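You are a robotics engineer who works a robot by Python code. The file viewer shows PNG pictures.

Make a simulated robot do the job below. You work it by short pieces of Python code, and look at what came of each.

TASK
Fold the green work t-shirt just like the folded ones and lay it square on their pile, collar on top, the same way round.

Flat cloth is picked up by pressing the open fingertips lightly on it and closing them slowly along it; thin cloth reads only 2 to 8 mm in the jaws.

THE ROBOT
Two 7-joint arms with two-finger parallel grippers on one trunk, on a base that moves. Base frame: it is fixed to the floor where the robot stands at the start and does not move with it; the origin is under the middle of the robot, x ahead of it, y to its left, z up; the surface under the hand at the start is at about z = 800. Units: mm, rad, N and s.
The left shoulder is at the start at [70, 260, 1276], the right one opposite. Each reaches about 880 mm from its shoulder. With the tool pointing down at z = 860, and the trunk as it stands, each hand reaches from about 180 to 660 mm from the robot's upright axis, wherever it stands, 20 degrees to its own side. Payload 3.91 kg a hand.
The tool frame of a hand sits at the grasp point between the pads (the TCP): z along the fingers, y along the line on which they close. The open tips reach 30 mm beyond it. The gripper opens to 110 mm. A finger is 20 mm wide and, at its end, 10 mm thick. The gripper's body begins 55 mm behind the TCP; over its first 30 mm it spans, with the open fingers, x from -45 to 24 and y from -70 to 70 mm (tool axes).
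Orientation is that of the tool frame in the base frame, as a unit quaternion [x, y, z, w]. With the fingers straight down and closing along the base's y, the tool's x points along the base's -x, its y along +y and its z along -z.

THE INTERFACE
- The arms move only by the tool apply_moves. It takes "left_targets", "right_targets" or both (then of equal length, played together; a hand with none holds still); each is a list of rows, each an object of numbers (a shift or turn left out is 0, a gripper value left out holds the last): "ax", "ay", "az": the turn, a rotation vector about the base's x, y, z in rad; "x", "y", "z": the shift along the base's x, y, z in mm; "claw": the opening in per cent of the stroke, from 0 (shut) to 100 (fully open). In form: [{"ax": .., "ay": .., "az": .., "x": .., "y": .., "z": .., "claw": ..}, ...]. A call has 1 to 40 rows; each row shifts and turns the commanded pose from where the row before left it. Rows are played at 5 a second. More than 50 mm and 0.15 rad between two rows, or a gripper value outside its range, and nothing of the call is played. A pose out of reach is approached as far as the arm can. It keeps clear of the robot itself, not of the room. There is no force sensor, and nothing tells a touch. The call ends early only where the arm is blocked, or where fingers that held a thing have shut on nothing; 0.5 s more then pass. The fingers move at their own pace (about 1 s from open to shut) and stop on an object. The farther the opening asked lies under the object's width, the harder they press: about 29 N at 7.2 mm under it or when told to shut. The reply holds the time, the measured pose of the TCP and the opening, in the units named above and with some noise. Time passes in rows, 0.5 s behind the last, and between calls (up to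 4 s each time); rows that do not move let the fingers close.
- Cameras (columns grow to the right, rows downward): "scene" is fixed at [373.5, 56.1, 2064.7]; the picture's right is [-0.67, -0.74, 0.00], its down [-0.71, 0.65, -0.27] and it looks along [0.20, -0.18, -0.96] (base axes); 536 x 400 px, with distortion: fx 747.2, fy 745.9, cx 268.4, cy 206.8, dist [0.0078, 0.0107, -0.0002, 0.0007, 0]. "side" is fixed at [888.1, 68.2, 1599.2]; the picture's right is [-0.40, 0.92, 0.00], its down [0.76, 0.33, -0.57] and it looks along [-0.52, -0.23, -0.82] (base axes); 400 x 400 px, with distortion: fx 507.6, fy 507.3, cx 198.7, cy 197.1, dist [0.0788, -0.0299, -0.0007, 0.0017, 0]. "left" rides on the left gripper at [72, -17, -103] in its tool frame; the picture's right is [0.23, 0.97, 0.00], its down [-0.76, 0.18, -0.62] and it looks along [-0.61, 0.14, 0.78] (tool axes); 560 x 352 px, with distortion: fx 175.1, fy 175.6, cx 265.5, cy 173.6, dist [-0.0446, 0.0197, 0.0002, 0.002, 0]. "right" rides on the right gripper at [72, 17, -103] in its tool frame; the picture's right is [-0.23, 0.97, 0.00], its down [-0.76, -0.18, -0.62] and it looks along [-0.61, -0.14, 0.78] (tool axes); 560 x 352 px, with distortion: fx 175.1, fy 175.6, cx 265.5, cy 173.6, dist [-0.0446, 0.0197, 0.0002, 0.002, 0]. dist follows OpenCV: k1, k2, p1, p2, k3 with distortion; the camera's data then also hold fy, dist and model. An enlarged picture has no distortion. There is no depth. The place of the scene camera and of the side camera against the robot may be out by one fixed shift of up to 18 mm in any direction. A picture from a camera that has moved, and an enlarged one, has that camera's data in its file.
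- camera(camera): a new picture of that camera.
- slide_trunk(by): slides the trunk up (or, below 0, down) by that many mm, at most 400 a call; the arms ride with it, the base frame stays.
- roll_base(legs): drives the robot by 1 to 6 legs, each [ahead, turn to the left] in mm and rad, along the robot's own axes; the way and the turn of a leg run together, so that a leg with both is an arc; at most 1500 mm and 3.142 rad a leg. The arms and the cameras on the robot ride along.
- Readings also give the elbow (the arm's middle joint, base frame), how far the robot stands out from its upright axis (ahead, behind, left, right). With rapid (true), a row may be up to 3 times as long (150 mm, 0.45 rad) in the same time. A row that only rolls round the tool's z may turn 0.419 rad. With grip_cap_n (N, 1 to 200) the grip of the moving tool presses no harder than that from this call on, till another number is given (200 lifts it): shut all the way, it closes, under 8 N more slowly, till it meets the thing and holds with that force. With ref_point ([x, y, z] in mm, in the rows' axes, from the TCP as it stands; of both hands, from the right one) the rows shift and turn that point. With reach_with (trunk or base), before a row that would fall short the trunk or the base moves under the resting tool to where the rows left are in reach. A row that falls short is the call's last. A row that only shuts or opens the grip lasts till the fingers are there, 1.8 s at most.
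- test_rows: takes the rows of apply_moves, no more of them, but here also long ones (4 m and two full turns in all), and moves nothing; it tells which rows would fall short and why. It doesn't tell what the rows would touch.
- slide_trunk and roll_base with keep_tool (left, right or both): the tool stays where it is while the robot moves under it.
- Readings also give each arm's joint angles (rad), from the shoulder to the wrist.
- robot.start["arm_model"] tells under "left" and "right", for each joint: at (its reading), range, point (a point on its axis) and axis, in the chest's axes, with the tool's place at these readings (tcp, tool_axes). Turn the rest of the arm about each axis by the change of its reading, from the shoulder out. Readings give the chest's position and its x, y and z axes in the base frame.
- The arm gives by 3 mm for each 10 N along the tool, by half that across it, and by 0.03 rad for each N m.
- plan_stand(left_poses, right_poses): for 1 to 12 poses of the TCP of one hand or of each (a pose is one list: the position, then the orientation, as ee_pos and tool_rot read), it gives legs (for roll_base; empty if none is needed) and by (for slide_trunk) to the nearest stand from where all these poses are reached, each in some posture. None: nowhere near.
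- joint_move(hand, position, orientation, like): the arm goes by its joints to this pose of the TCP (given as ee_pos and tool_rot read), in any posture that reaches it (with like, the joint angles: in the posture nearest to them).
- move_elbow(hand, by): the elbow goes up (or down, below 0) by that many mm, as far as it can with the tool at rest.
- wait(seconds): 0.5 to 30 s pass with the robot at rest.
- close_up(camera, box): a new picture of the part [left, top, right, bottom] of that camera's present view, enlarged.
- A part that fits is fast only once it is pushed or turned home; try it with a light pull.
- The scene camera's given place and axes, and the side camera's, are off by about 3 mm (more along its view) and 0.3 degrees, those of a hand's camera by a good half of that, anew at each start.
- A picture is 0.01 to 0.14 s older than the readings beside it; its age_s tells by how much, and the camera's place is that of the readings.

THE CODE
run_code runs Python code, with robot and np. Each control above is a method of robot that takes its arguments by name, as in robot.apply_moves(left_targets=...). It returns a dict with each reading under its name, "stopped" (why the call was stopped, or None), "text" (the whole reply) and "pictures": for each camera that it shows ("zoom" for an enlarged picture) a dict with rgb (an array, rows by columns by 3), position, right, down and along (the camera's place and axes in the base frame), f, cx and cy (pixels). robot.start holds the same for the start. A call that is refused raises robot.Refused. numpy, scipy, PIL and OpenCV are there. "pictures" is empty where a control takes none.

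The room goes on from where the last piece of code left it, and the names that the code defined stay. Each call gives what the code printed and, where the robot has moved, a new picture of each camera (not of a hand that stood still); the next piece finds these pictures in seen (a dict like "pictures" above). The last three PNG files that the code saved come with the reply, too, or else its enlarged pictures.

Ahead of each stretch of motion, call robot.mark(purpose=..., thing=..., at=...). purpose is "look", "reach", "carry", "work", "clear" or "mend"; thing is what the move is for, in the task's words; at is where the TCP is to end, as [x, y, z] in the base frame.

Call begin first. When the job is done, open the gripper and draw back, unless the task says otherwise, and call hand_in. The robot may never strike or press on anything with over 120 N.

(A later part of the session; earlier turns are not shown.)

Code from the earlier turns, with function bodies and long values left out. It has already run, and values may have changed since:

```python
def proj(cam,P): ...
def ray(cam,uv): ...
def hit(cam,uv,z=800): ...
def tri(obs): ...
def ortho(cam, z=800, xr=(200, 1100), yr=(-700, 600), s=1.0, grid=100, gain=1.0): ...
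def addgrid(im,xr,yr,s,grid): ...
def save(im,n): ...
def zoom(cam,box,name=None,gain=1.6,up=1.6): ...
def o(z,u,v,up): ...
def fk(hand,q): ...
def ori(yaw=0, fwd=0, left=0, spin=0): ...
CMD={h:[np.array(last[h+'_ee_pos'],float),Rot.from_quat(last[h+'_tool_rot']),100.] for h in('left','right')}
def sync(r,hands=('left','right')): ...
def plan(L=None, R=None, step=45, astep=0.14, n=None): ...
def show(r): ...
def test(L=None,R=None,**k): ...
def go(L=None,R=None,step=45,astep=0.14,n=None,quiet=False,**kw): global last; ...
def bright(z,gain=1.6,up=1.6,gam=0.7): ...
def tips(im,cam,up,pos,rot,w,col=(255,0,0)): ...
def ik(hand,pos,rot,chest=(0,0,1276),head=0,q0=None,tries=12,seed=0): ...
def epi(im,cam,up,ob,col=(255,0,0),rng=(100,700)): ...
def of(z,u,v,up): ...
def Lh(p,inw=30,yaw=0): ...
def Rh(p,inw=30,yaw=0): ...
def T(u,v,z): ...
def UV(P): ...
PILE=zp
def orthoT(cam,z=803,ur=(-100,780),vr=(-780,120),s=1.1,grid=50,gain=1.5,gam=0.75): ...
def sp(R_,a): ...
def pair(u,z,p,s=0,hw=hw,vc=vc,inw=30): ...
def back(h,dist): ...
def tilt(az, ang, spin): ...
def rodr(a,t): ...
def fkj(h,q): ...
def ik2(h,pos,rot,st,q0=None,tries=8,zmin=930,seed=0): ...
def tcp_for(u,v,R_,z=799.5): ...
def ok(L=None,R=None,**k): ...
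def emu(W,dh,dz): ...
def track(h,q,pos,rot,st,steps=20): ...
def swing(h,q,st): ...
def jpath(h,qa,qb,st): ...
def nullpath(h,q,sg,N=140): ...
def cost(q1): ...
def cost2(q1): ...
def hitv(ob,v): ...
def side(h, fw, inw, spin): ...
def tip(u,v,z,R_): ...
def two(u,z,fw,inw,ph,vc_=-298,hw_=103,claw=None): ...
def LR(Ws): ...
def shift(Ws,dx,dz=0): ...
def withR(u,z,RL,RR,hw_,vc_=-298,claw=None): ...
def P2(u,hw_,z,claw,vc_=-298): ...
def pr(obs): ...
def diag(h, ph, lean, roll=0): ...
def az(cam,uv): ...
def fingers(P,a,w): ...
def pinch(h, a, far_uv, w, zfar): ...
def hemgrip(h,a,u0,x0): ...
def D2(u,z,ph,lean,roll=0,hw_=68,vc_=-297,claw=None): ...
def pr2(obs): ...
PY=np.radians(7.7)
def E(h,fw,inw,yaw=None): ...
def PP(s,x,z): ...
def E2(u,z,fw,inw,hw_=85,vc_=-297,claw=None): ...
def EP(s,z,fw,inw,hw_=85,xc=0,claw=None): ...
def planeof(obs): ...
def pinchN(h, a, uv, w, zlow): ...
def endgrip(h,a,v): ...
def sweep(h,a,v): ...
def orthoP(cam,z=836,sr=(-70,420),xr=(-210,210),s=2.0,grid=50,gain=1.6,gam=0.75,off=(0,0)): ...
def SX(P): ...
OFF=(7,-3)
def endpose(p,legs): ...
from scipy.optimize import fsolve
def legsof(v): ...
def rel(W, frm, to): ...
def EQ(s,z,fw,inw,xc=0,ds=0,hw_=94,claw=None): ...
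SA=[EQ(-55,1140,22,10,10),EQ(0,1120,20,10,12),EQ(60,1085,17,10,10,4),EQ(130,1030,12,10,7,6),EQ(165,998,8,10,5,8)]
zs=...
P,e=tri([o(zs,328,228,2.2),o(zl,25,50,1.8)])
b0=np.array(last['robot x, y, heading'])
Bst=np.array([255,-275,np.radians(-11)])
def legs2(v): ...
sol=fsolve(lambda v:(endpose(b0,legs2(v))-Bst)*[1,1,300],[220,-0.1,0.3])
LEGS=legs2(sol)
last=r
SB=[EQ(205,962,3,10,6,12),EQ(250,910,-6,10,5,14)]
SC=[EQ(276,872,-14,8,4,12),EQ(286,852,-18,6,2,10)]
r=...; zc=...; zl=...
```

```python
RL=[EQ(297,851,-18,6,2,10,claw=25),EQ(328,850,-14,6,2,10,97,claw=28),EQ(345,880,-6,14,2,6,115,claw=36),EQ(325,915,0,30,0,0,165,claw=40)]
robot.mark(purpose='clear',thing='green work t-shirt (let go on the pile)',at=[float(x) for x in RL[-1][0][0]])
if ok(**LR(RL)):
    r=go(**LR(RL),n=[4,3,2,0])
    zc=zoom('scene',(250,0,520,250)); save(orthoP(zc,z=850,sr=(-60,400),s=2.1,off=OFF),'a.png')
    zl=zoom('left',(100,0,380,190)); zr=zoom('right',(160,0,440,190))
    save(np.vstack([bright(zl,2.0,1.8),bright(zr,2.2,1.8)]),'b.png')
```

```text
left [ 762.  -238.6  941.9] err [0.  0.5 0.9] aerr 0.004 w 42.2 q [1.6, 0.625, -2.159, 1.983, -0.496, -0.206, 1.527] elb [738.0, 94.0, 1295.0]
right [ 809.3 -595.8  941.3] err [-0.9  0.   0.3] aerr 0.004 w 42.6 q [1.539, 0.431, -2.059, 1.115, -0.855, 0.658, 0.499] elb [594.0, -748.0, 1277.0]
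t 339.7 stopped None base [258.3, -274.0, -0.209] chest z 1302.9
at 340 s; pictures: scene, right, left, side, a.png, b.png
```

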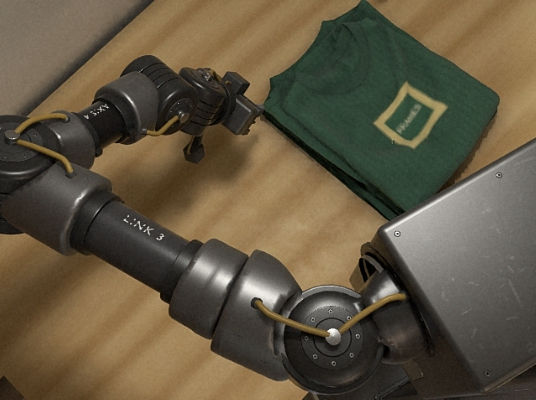

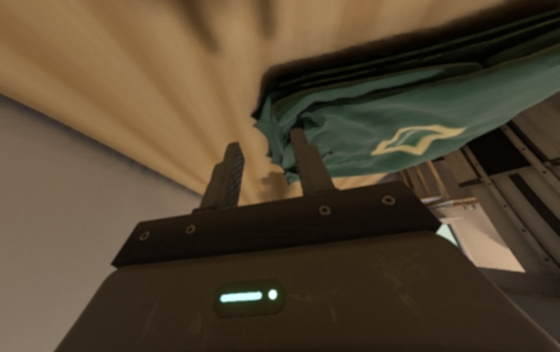

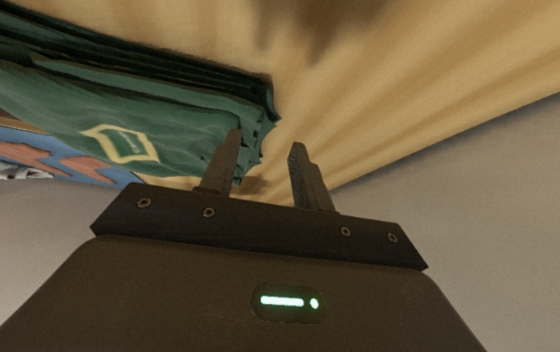

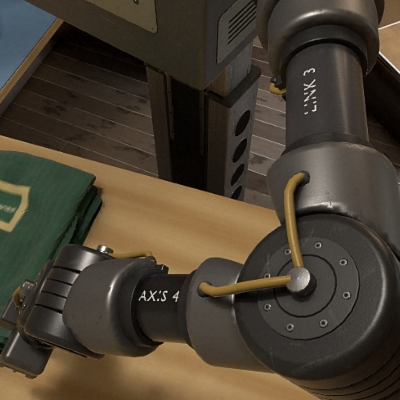

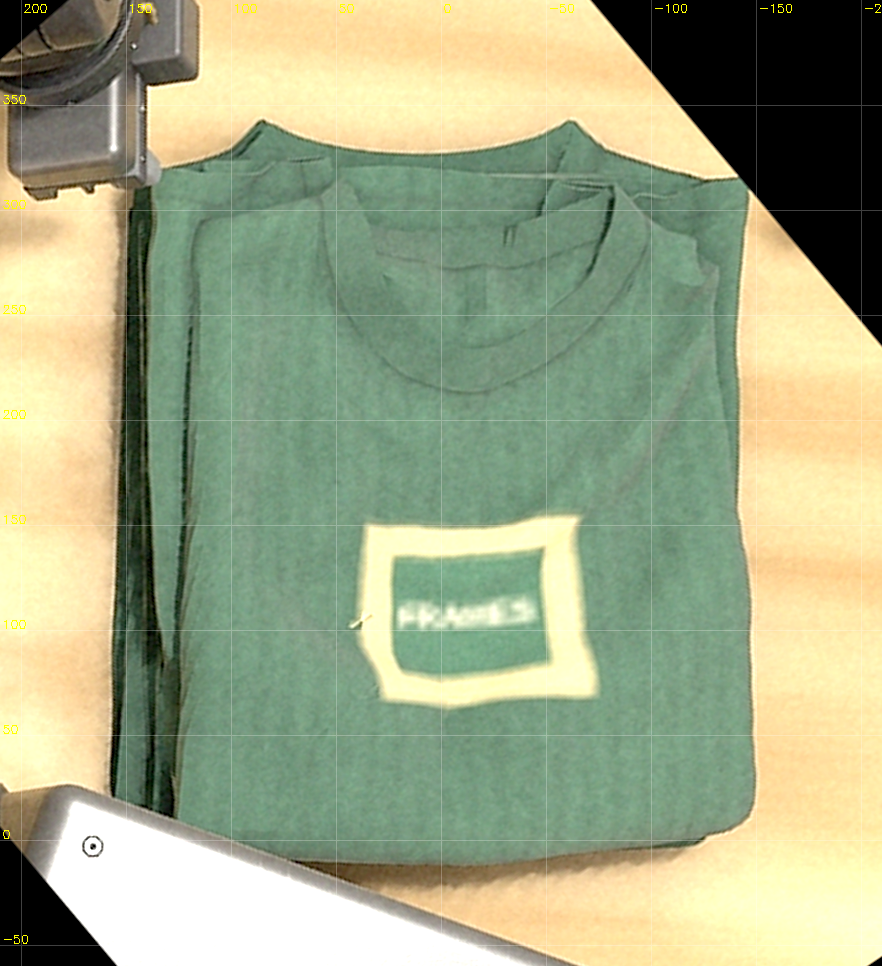

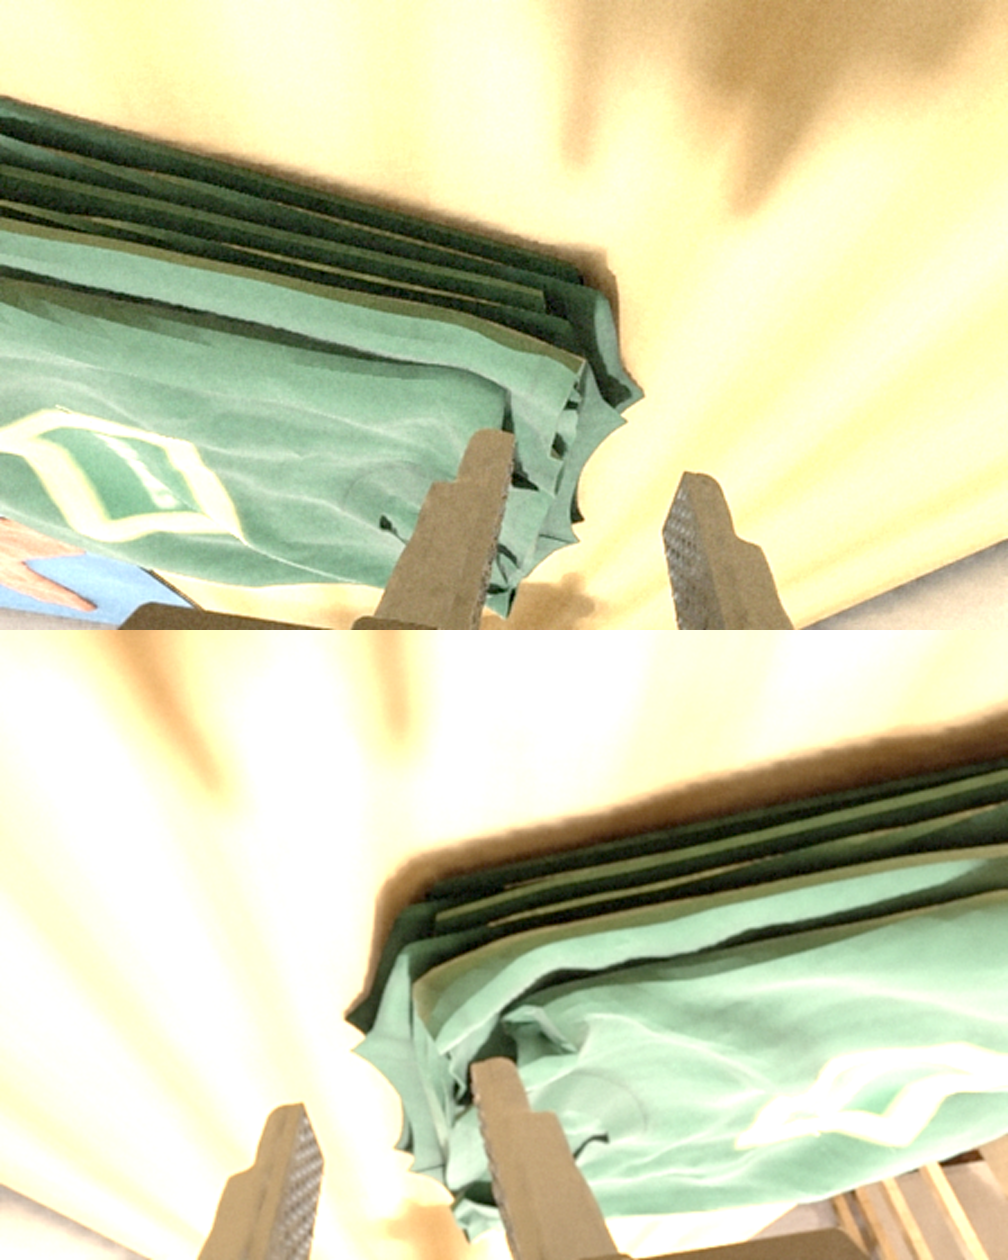

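```python
c1=zoom('scene',(262,40,342,120)); c2=zoom('scene',(325,0,405,70))
l1=zoom('left',(205,75,295,155)); r1=zoom('right',(255,75,345,155))
save(np.vstack([bright(c1,1.9,1.7),bright(c2,1.9,1.7)]),'a.png')
save(bright(l1,2.1,2.2),'b.png'); save(bright(r1,2.3,2.2),'c.png')
print(c1['rgb'].shape,l1['rgb'].shape)
```

```text
(396, 536, 3) (350, 560, 3)
at 340 s; pictures: a.png, b.png, c.png
```

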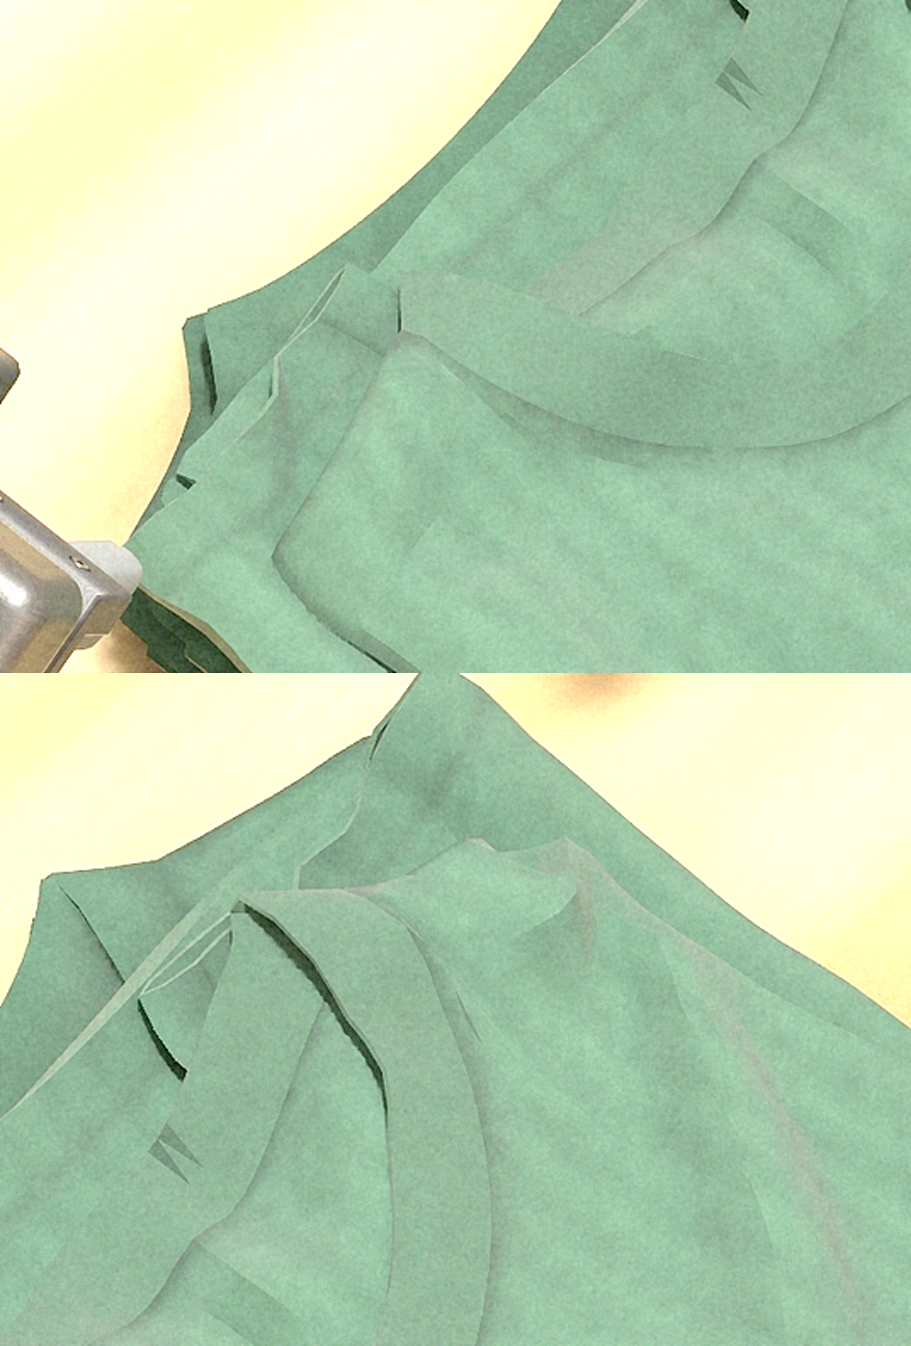

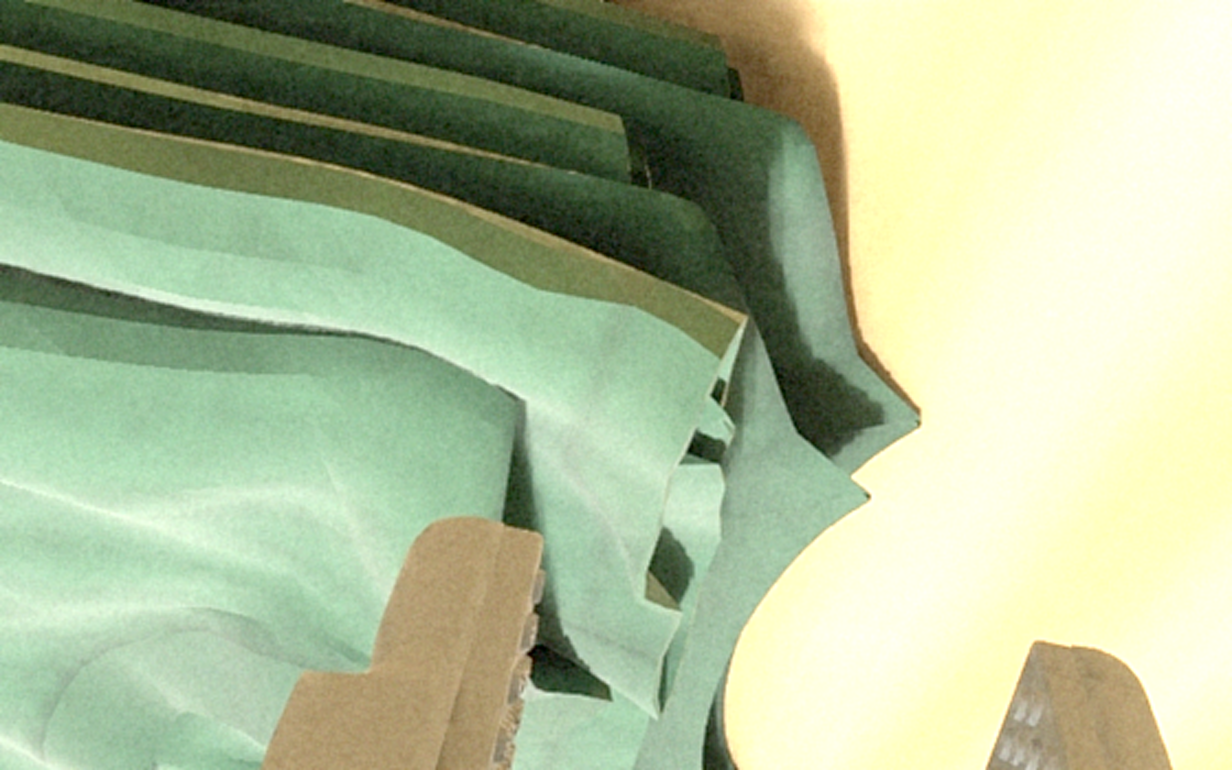

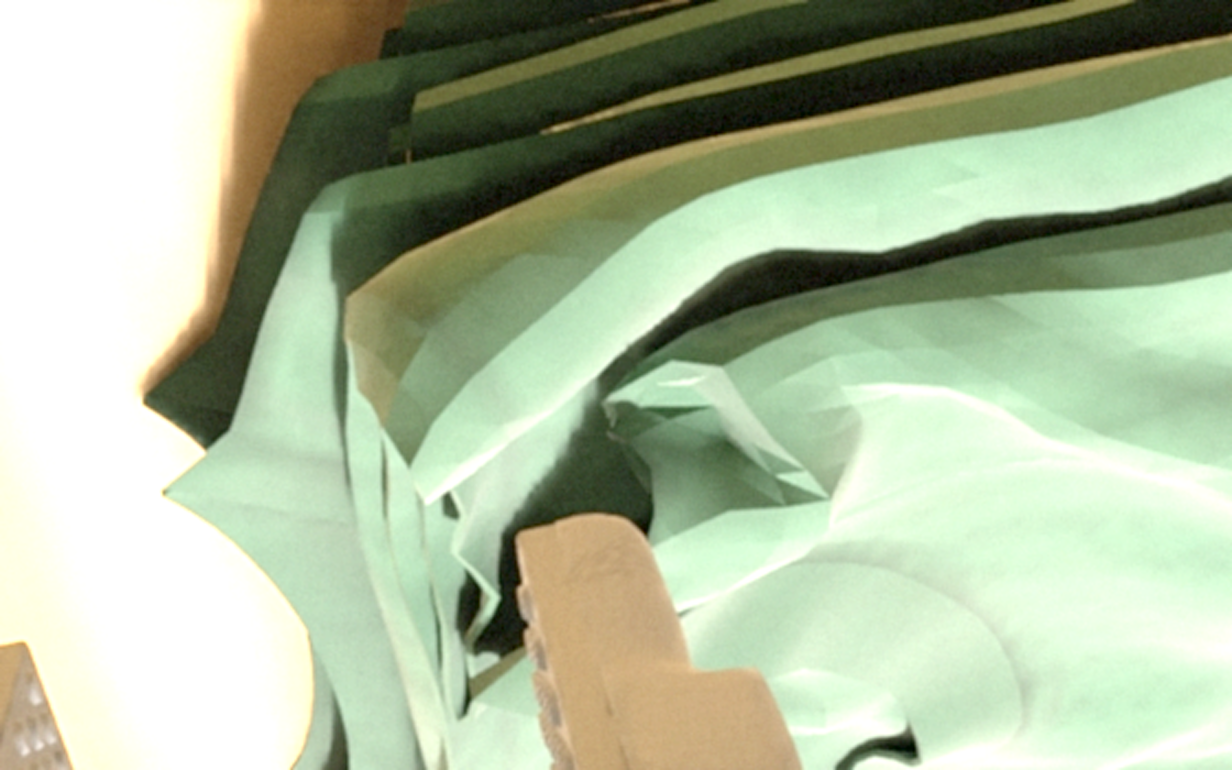

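```python
def cor(c):
    d=dict(c); d['position']=np.array(c['position'],float)-[OFF[0],OFF[1],0]; return d
C1,C2=cor(c1),cor(c2)
def pr3(name,obs):
    P,e=tri(obs); print(name,SX(P),round(P[2],1),e); return P
pr3('pile collar L',[o(C1,207,313,1.7),o(l1,870,495,2.2)])
pr3('pile collar R',[o(C2,45,878-673,1.7),o(r1,165,492,2.2)])
pr3('L shoulder corner',[o(C1,273,556,1.7),o(l1,526,402,2.2)])
pr3('L collar pt',[o(C1,400,272,1.7),o(l1,611,699,2.2)])
pr3('L hem flap corner',[o(C1,345,266,1.7),o(l1,657,717,2.2)])
pr3('L hem kink',[o(C1,272,395,1.7),o(l1,645,598,2.2)])
pr3('L hem notch',[o(C1,190,485,1.7),o(l1,697,430,2.2)])
pr3('R shoulder tip',[o(C2,480,838-673,1.7),o(r1,608,402,2.2)])
pr3('R fold kink',[o(C2,568,840-673,1.7),o(r1,722,368,2.2)])
pr3('R valley',[o(C2,572,905-673,1.7),o(r1,828,498,2.2)])
pr3('R hem a',[o(C2,372,740-673,1.7),o(r1,428,503,2.2)])
pr3('R hem b',[o(C2,350,828-673,1.7),o(r1,455,553,2.2)])
pr3('R hem c',[o(C2,303,865-673,1.7),o(r1,495,600,2.2)])
im=bright(r1,2.3,2.2)
for p,c in (((480,165),(255,0,0)),((568,167),(255,255,0)),((572,232),(0,0,255)),((350,215),(255,0,255)),((240,228),(0,255,255))): epi(im,r1,2.2,o(C2,*p,1.7),c,(1380,1470))
save(im,'c.png')
```

```text
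pile collar L [350.1  70.1] 819.8 [0.6, 0.6]
pile collar R [350.8 -75. ] 822.3 [0.1, 0.1]
L shoulder corner [294.3 115.4] 852.3 [0.7, 0.7]
L collar pt [313.8  50.3] 856.7 [0.4, 0.4]
L hem flap corner [321.4  59.4] 863.6 [0.3, 0.3]
L hem kink [314.8  91.4] 862.6 [0.6, 0.6]
L hem notch [317.8 113.8] 849.9 [0.1, 0.1]
R shoulder tip [ 283.4 -117.4] 857.0 [0.3, 0.3]
R fold kink [ 269.9 -125. ] 861.6 [0.9, 0.9]
R valley [ 258.3 -109.1] 872.2 [0.7, 0.7]
R hem a [ 308.7 -116. ] 865.4 [0.4, 0.4]
R hem b [ 303.9 -100.4] 862.3 [2.2, 2.2]
R hem c [302.4 -88. ] 863.9 [0.7, 0.7]
at 340 s; pictures: c.png
```

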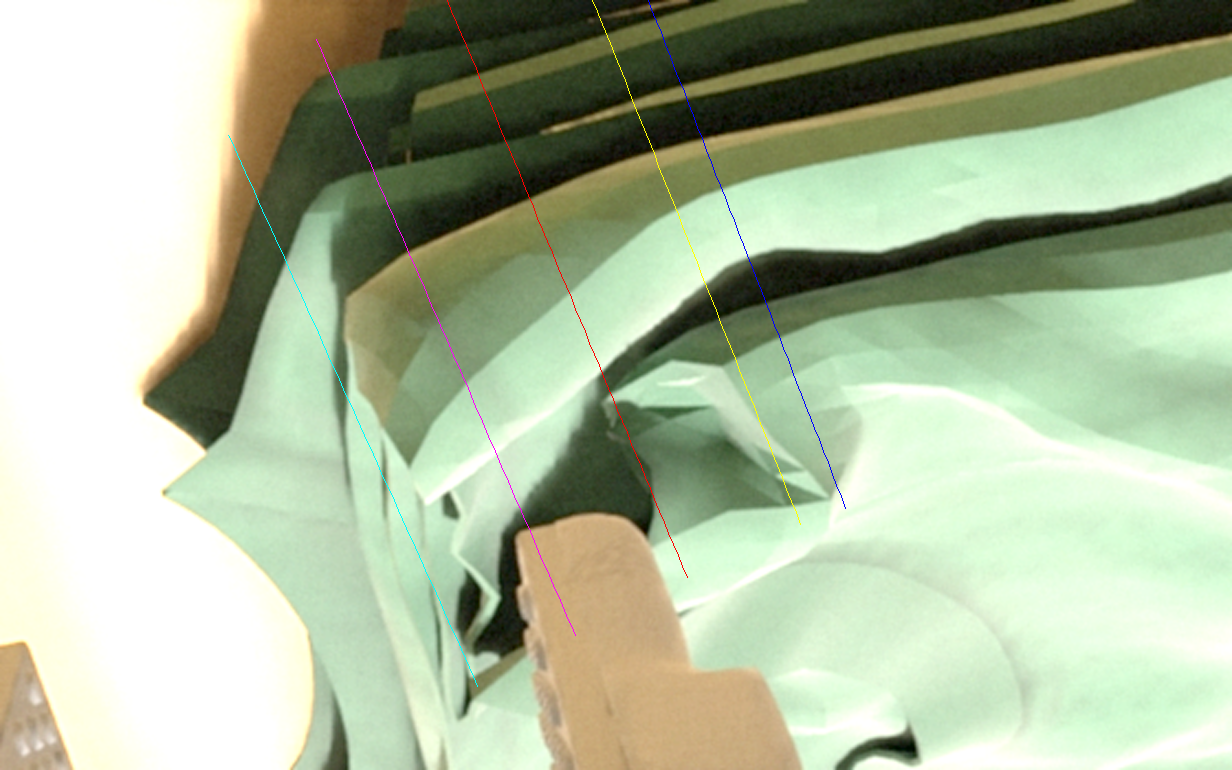

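```python
def pinchP(h,a,s_far,x,w,zlow):
    # far finger: middle of its pad edge over (s_far,x) in the pile's frame, its lowest corner at zlow
    sg=1 if h=='left' else -1
    c=np.array([a.apply([q,sg*(w/2+b),30]) for q in(-10,10) for b in(0,10)])
    P=PP(s_far,x,0)-a.apply([0,sg*w/2,30]); P[2]=zlow-c[:,2].min(); return P
gL=E('left',-6,6,PY); gR=E('right',-6,6,PY)
PL=pinchP('left',gL,305,102,34,850); PL1=pinchP('left',gL,290,102,4,851)
PR=pinchP('right',gR,294,-111,30,853); PR1=pinchP('right',gR,279,-111,4,854)
GL=[(PL+[0,0,35],gL,31),(PL,gL,31),(PL1,gL,3),(None,None,0)]; GR=[(PR+[0,0,35],gR,27),(PR,gR,27),(PR1,gR,3),(None,None,0)]
robot.mark(purpose='mend',thing='green work t-shirt (shoulders, to draw the collar end flat)',at=[float(x) for x in PL1])
if ok(L=GL,R=GR):
    r=go(L=GL[:2],R=GR[:2],n=[0,3])
    zl=zoom('left',(200,70,340,180)); zr=zoom('right',(200,70,340,180))
    save(bright(zl,2.1,1.9),'b.png'); save(bright(zr,2.4,1.9),'c.png')
```

```text
left [ 737.9 -317.8  884.4] err [-0.6 -0.   0.9] aerr 0.005 w 34.2 q [1.566, 0.119, -2.183, 1.62, -0.833, 0.037, 1.836] elb [756.0, -95.0, 1284.0]
right [ 757.5 -536.5  887.1] err [-1.4 -0.2  0.8] aerr 0.003 w 29.4 q [1.52, 0.246, -2.1, 1.347, -1.03, 0.215, 0.801] elb [625.0, -686.0, 1269.0]
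t 341.6 stopped None base [258.3, -274.0, -0.209] chest z 1303.9
at 342 s; pictures: scene, right, left, side, b.png, c.png
```

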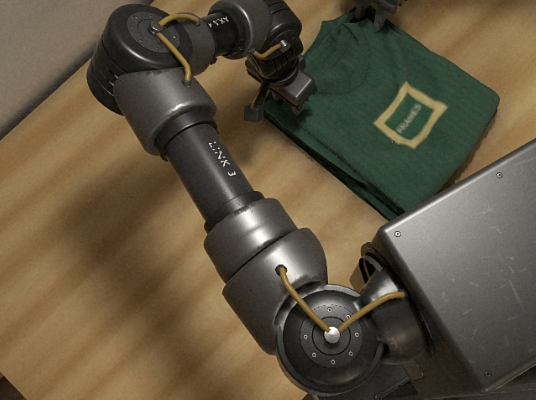

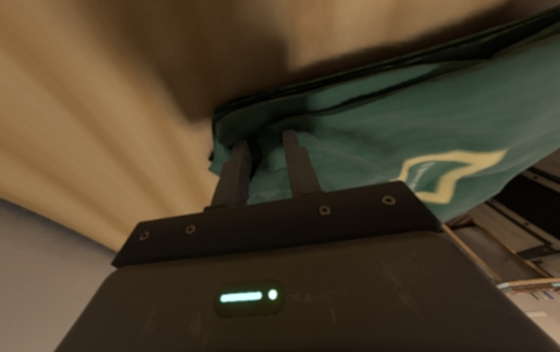

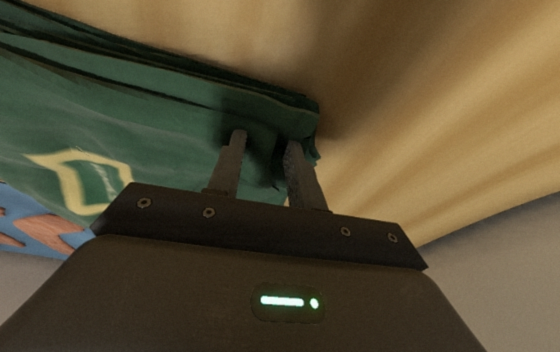

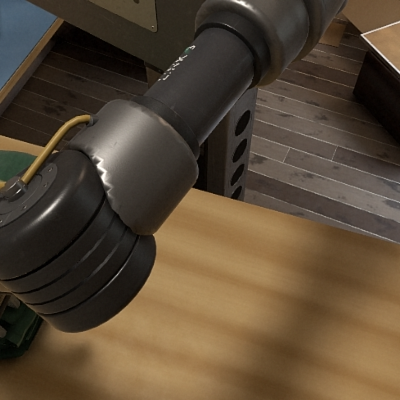

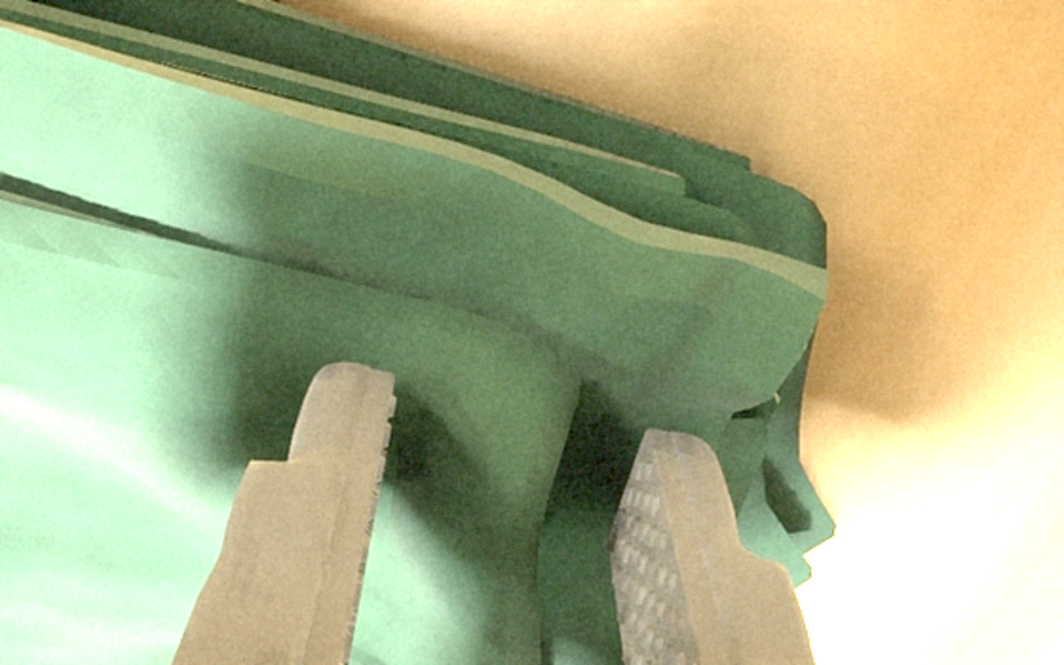

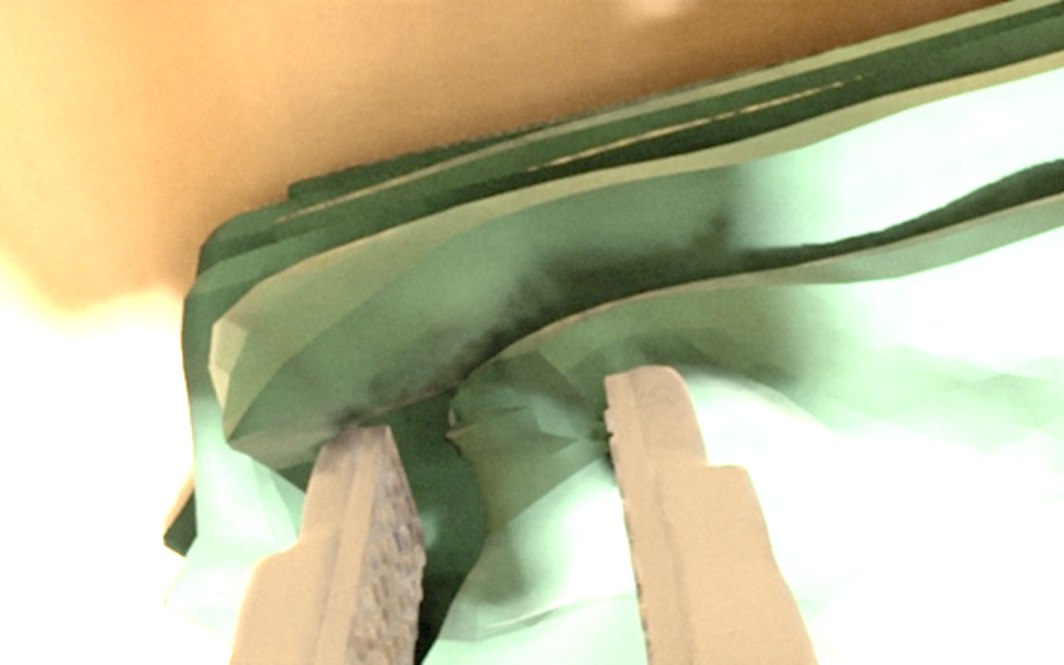

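```python
PLa=pinchP('left',gL,303,102,30,847.5); PL1=pinchP('left',gL,289,102,4,848.5)
PRa=pinchP('right',gR,292,-111,27,851.5); PR1=pinchP('right',gR,279,-111,4,852)
r=go(L=[(PLa,gL,27),(PL1,gL,3),(None,None,0)],R=[(PRa,gR,24),(PR1,gR,3),(None,None,0)],n=[1,5,2])
if min(r['left_grip_width'],r['right_grip_width'])>1.5:
    r=go(L=[(pinchP('left',gL,300,107,4,860),gL,0)],R=[(pinchP('right',gR,295,-109,4,862),gR,0)],n=[3])
zl=zoom('left',(170,50,350,180)); zr=zoom('right',(190,50,370,180))
save(bright(zl,2.1,1.9),'b.png'); save(bright(zr,2.4,1.9),'c.png')
```

```text
left [ 737.4 -318.1  881.1] err [-0.  -0.2  0.6] aerr 0.003 w 2.5 q [1.557, 0.117, -2.185, 1.611, -0.831, 0.037, 1.831] elb [756.0, -95.0, 1281.0]
right [ 756.  -536.1  884.5] err [-0.9  0.5  0.5] aerr 0.003 w 2.5 q [1.513, 0.248, -2.098, 1.349, -1.028, 0.209, 0.801] elb [625.0, -687.0, 1267.0]
t 346.5 stopped None base [258.3, -274.0, -0.209] chest z 1303.9
left [ 747.4 -311.5  892.8] err [-0.3  0.   0.8] aerr 0.003 w 2.5 q [1.581, 0.14, -2.178, 1.614, -0.841, 0.061, 1.815] elb [757.0, -87.0, 1290.0]
right [ 770.9 -532.1  894.5] err [-1.6  0.3  0.5] aerr 0.003 w 2.5 q [1.529, 0.215, -2.096, 1.288, -1.045, 0.253, 0.778] elb [629.0, -676.0, 1273.0]
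t 347.7 stopped None base [258.3, -274.0, -0.209] chest z 1303.9
at 348 s; pictures: scene, right, left, side, b.png, c.png
```

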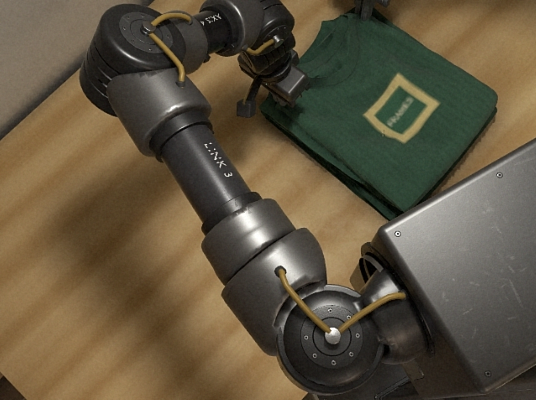

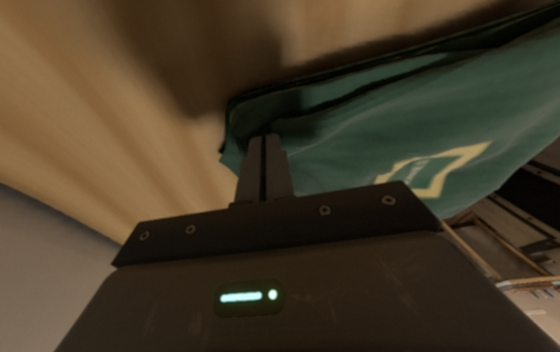

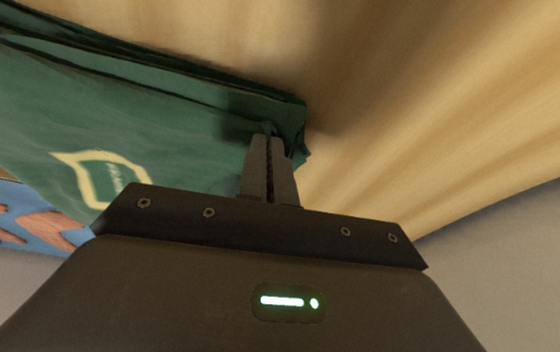

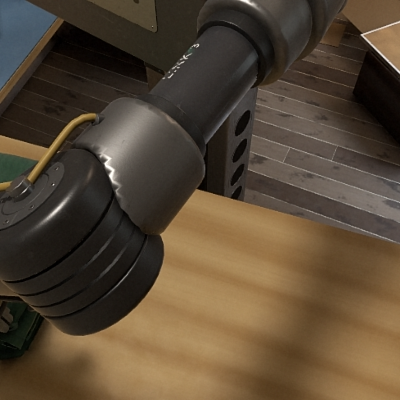

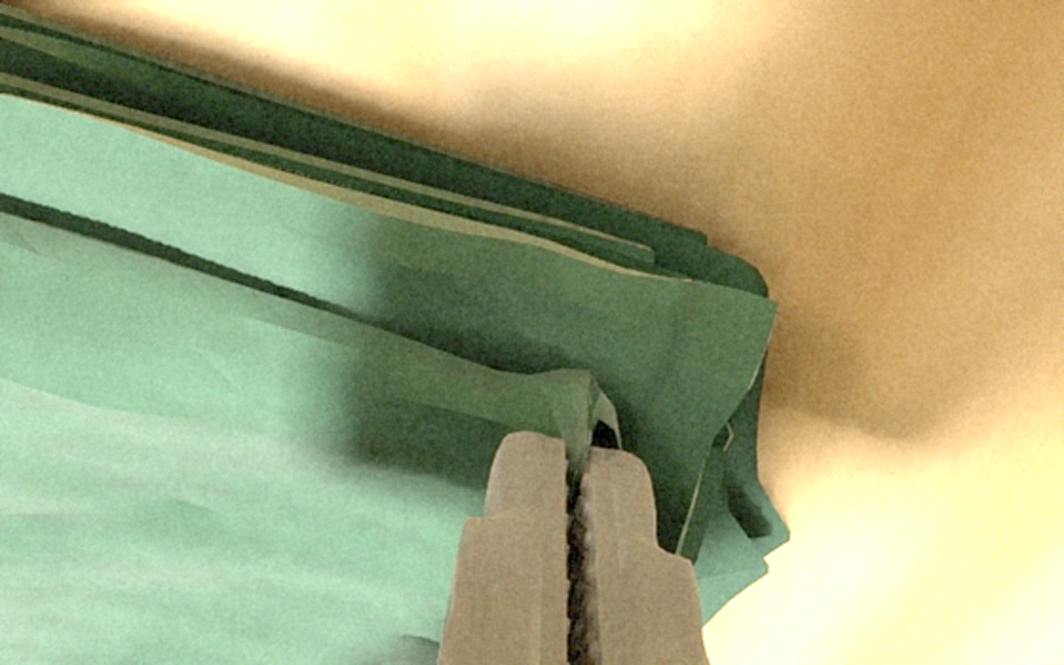

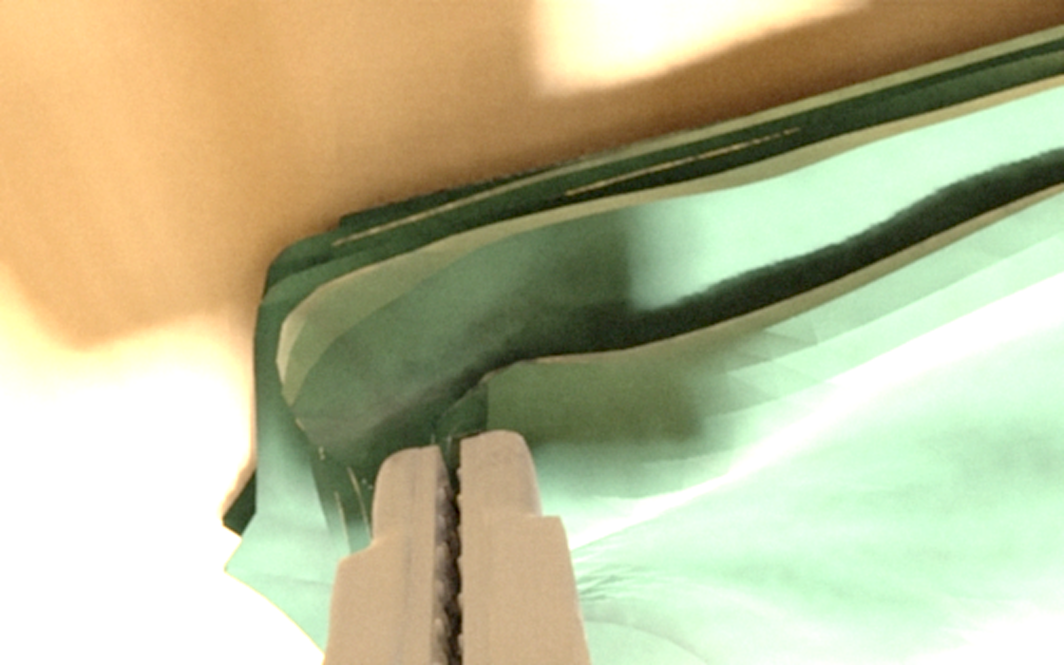

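```python
zc=zoom('scene',(250,0,520,250)); save(orthoP(zc,z=856,sr=(-60,400),s=2.1,off=OFF),'a.png')
```

```text
at 348 s; pictures: a.png
```

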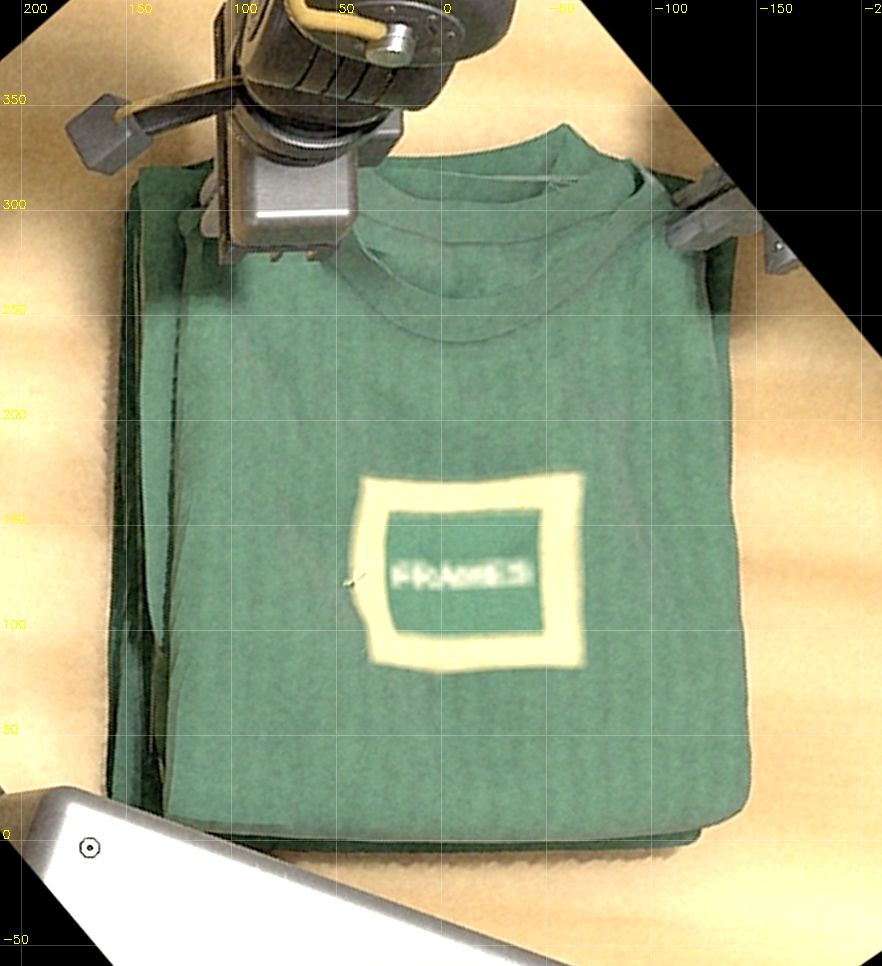

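```python
r=go(L=[(pinchP('left',gL,314,116,4,858),gL,0),(pinchP('left',gL,317,117,4,851),gL,0)],R=[(pinchP('right',gR,312,-98,4,860),gR,0),(pinchP('right',gR,316,-98,4,852),gR,0)],n=[3,2])
zc=zoom('scene',(250,0,520,250)); save(orthoP(zc,z=856,sr=(-60,400),s=2.1,off=OFF),'a.png')
zl=zoom('left',(170,50,350,180)); zr=zoom('right',(190,50,370,180))
save(np.hstack([bright(zl,2.1,1.4),bright(zr,2.4,1.4)]),'b.png')
```

```text
left [ 762.8 -299.3  883.6] err [-0.4  0.   0.6] aerr 0.003 w 2.5 q [1.566, 0.162, -2.192, 1.569, -0.827, 0.08, 1.756] elb [758.0, -78.0, 1284.0]
right [ 791.1 -519.   884.6] err [-0.7 -0.3  0.6] aerr 0.004 w 2.5 q [1.501, 0.136, -2.114, 1.14, -1.044, 0.305, 0.733] elb [638.0, -647.0, 1261.0]
t 349.8 stopped None base [258.3, -274.0, -0.209] chest z 1303.9
at 351 s; pictures: scene, right, left, side, a.png, b.png
```

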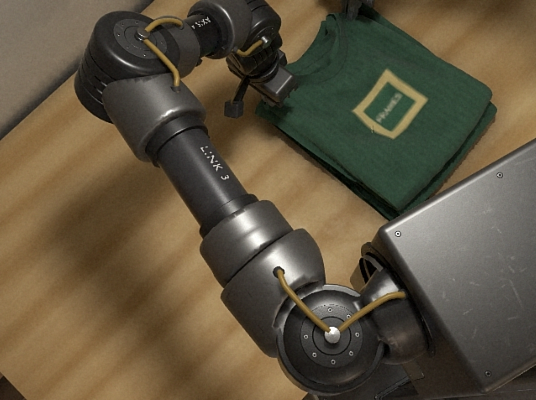

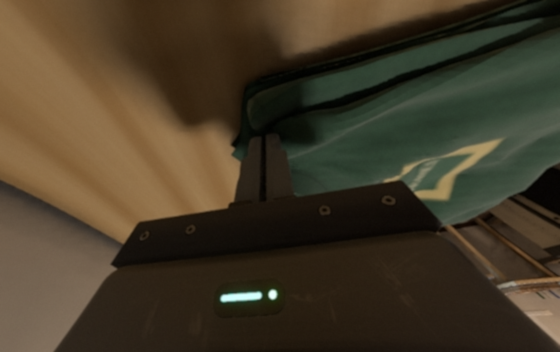

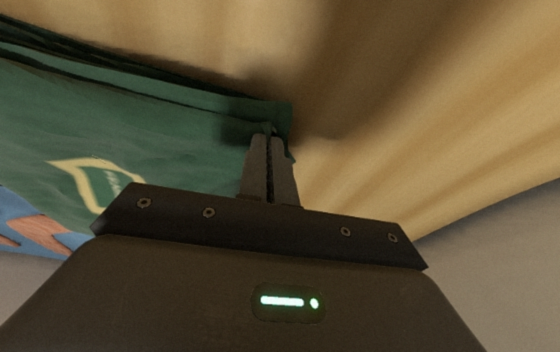

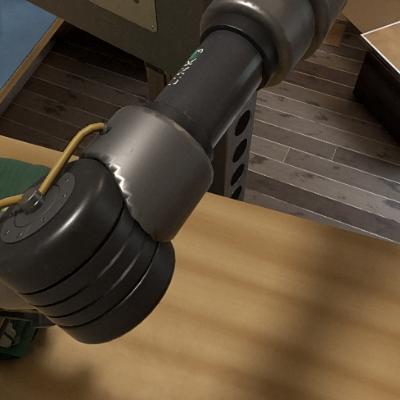

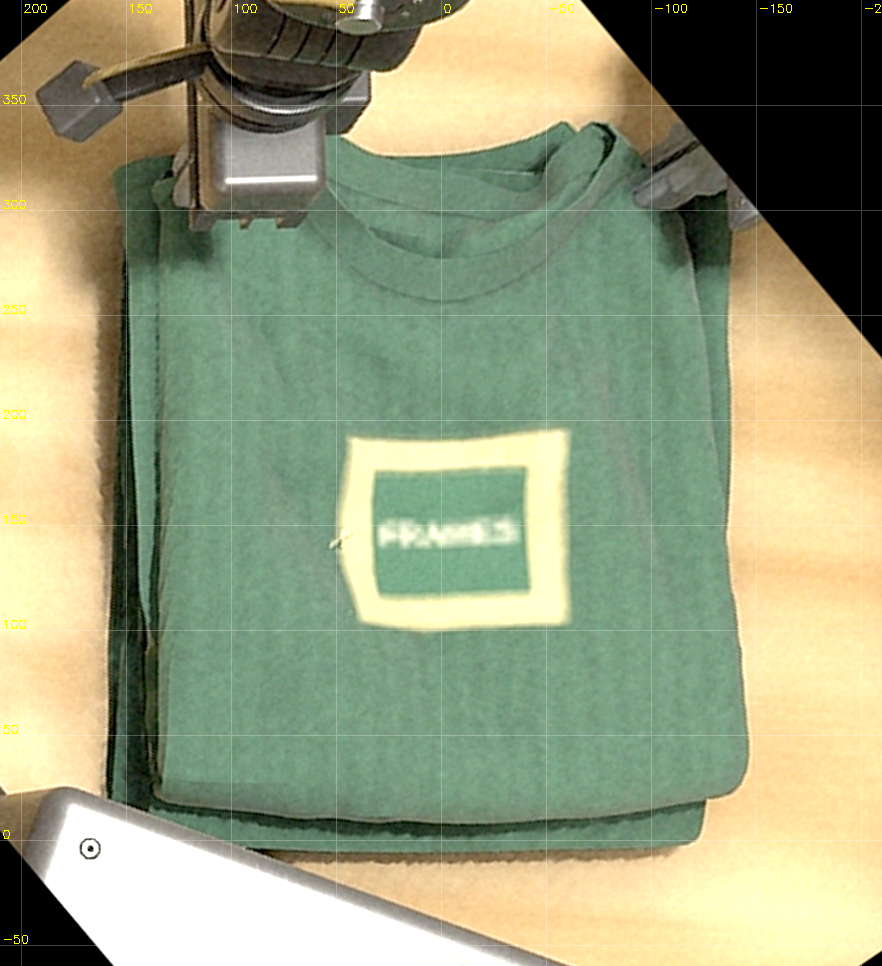

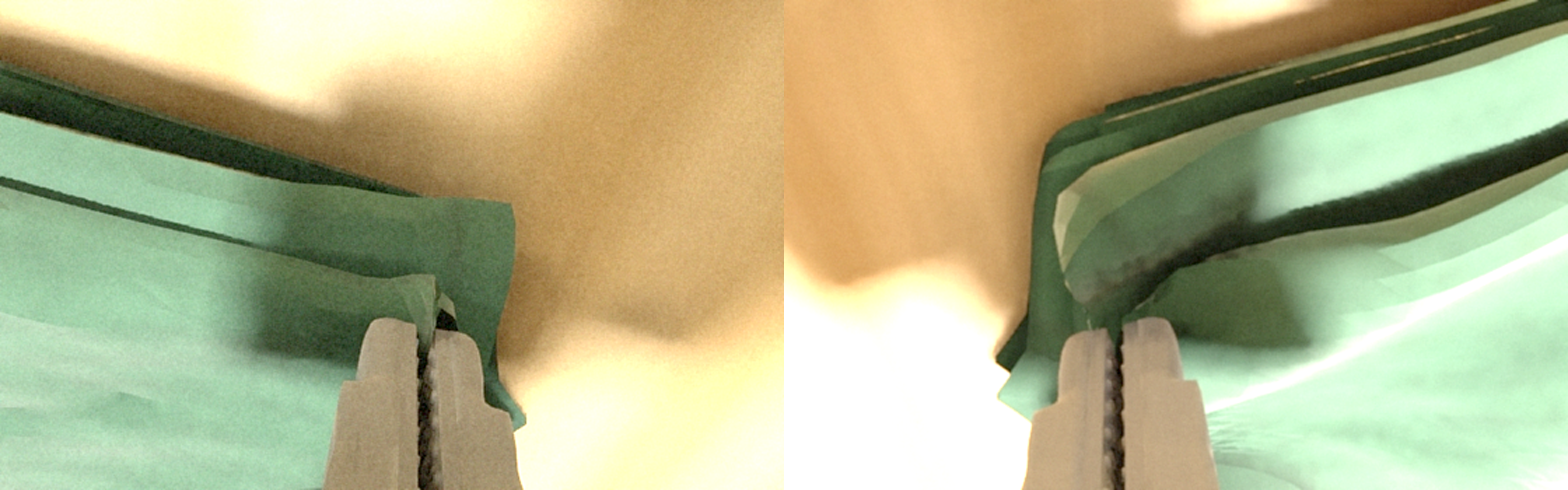

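```python
Lw=[(pinchP('left',gL,313,114,4,851),gL,0),(pinchP('left',gL,331,114,24,852),gL,22),(pinchP('left',gL,345,118,28,875),gL,28),EQ(325,925,0,30,0,0,175,claw=60)[0]]
Rw=[(pinchP('right',gR,312,-100,4,852),gR,0),(pinchP('right',gR,333,-101,24,853),gR,22),(pinchP('right',gR,348,-108,28,875),gR,28),EQ(325,925,0,30,0,0,175,claw=60)[1]]
robot.mark(purpose='clear',thing='green work t-shirt (let go of the shoulders)',at=[float(x) for x in Lw[-1][0]])
if ok(L=Lw,R=Rw):
    r=go(L=Lw,R=Rw,n=[1,4,2,0])
    zc=zoom('scene',(250,0,520,250)); save(np.hstack([orthoP(zc,z=854,sr=(-50,390),xr=(-190,190),s=1.9,off=OFF),orthoP(PILE,z=834,sr=(-50,390),xr=(-190,190),s=1.9,off=OFF)]),'a.png')
    zl=zoom('left',(0,0,340,200)); zr=zoom('right',(220,0,560,200))
    save(np.vstack([bright(zl,2.0,2.0),bright(zr,2.2,2.0)]),'b.png')
    zs=zoom('side',(0,130,150,300)); save(bright(zs,1.9,2.0),'c.png')
```

```text
left [ 760.3 -228.5  951.4] err [-0.3  0.7  0.4] aerr 0.006 w 66.3 q [1.63, 0.649, -2.171, 2.012, -0.504, -0.197, 1.532] elb [734.0, 103.0, 1305.0]
right [ 811.4 -605.4  951.9] err [-0.1  0.3  0.9] aerr 0.003 w 65.9 q [1.539, 0.442, -2.012, 1.082, -0.93, 0.667, 0.438] elb [592.0, -751.0, 1279.0]
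t 353.7 stopped None base [258.3, -274.0, -0.209] chest z 1303.0
at 354 s; pictures: scene, right, left, side, a.png, b.png, c.png
```

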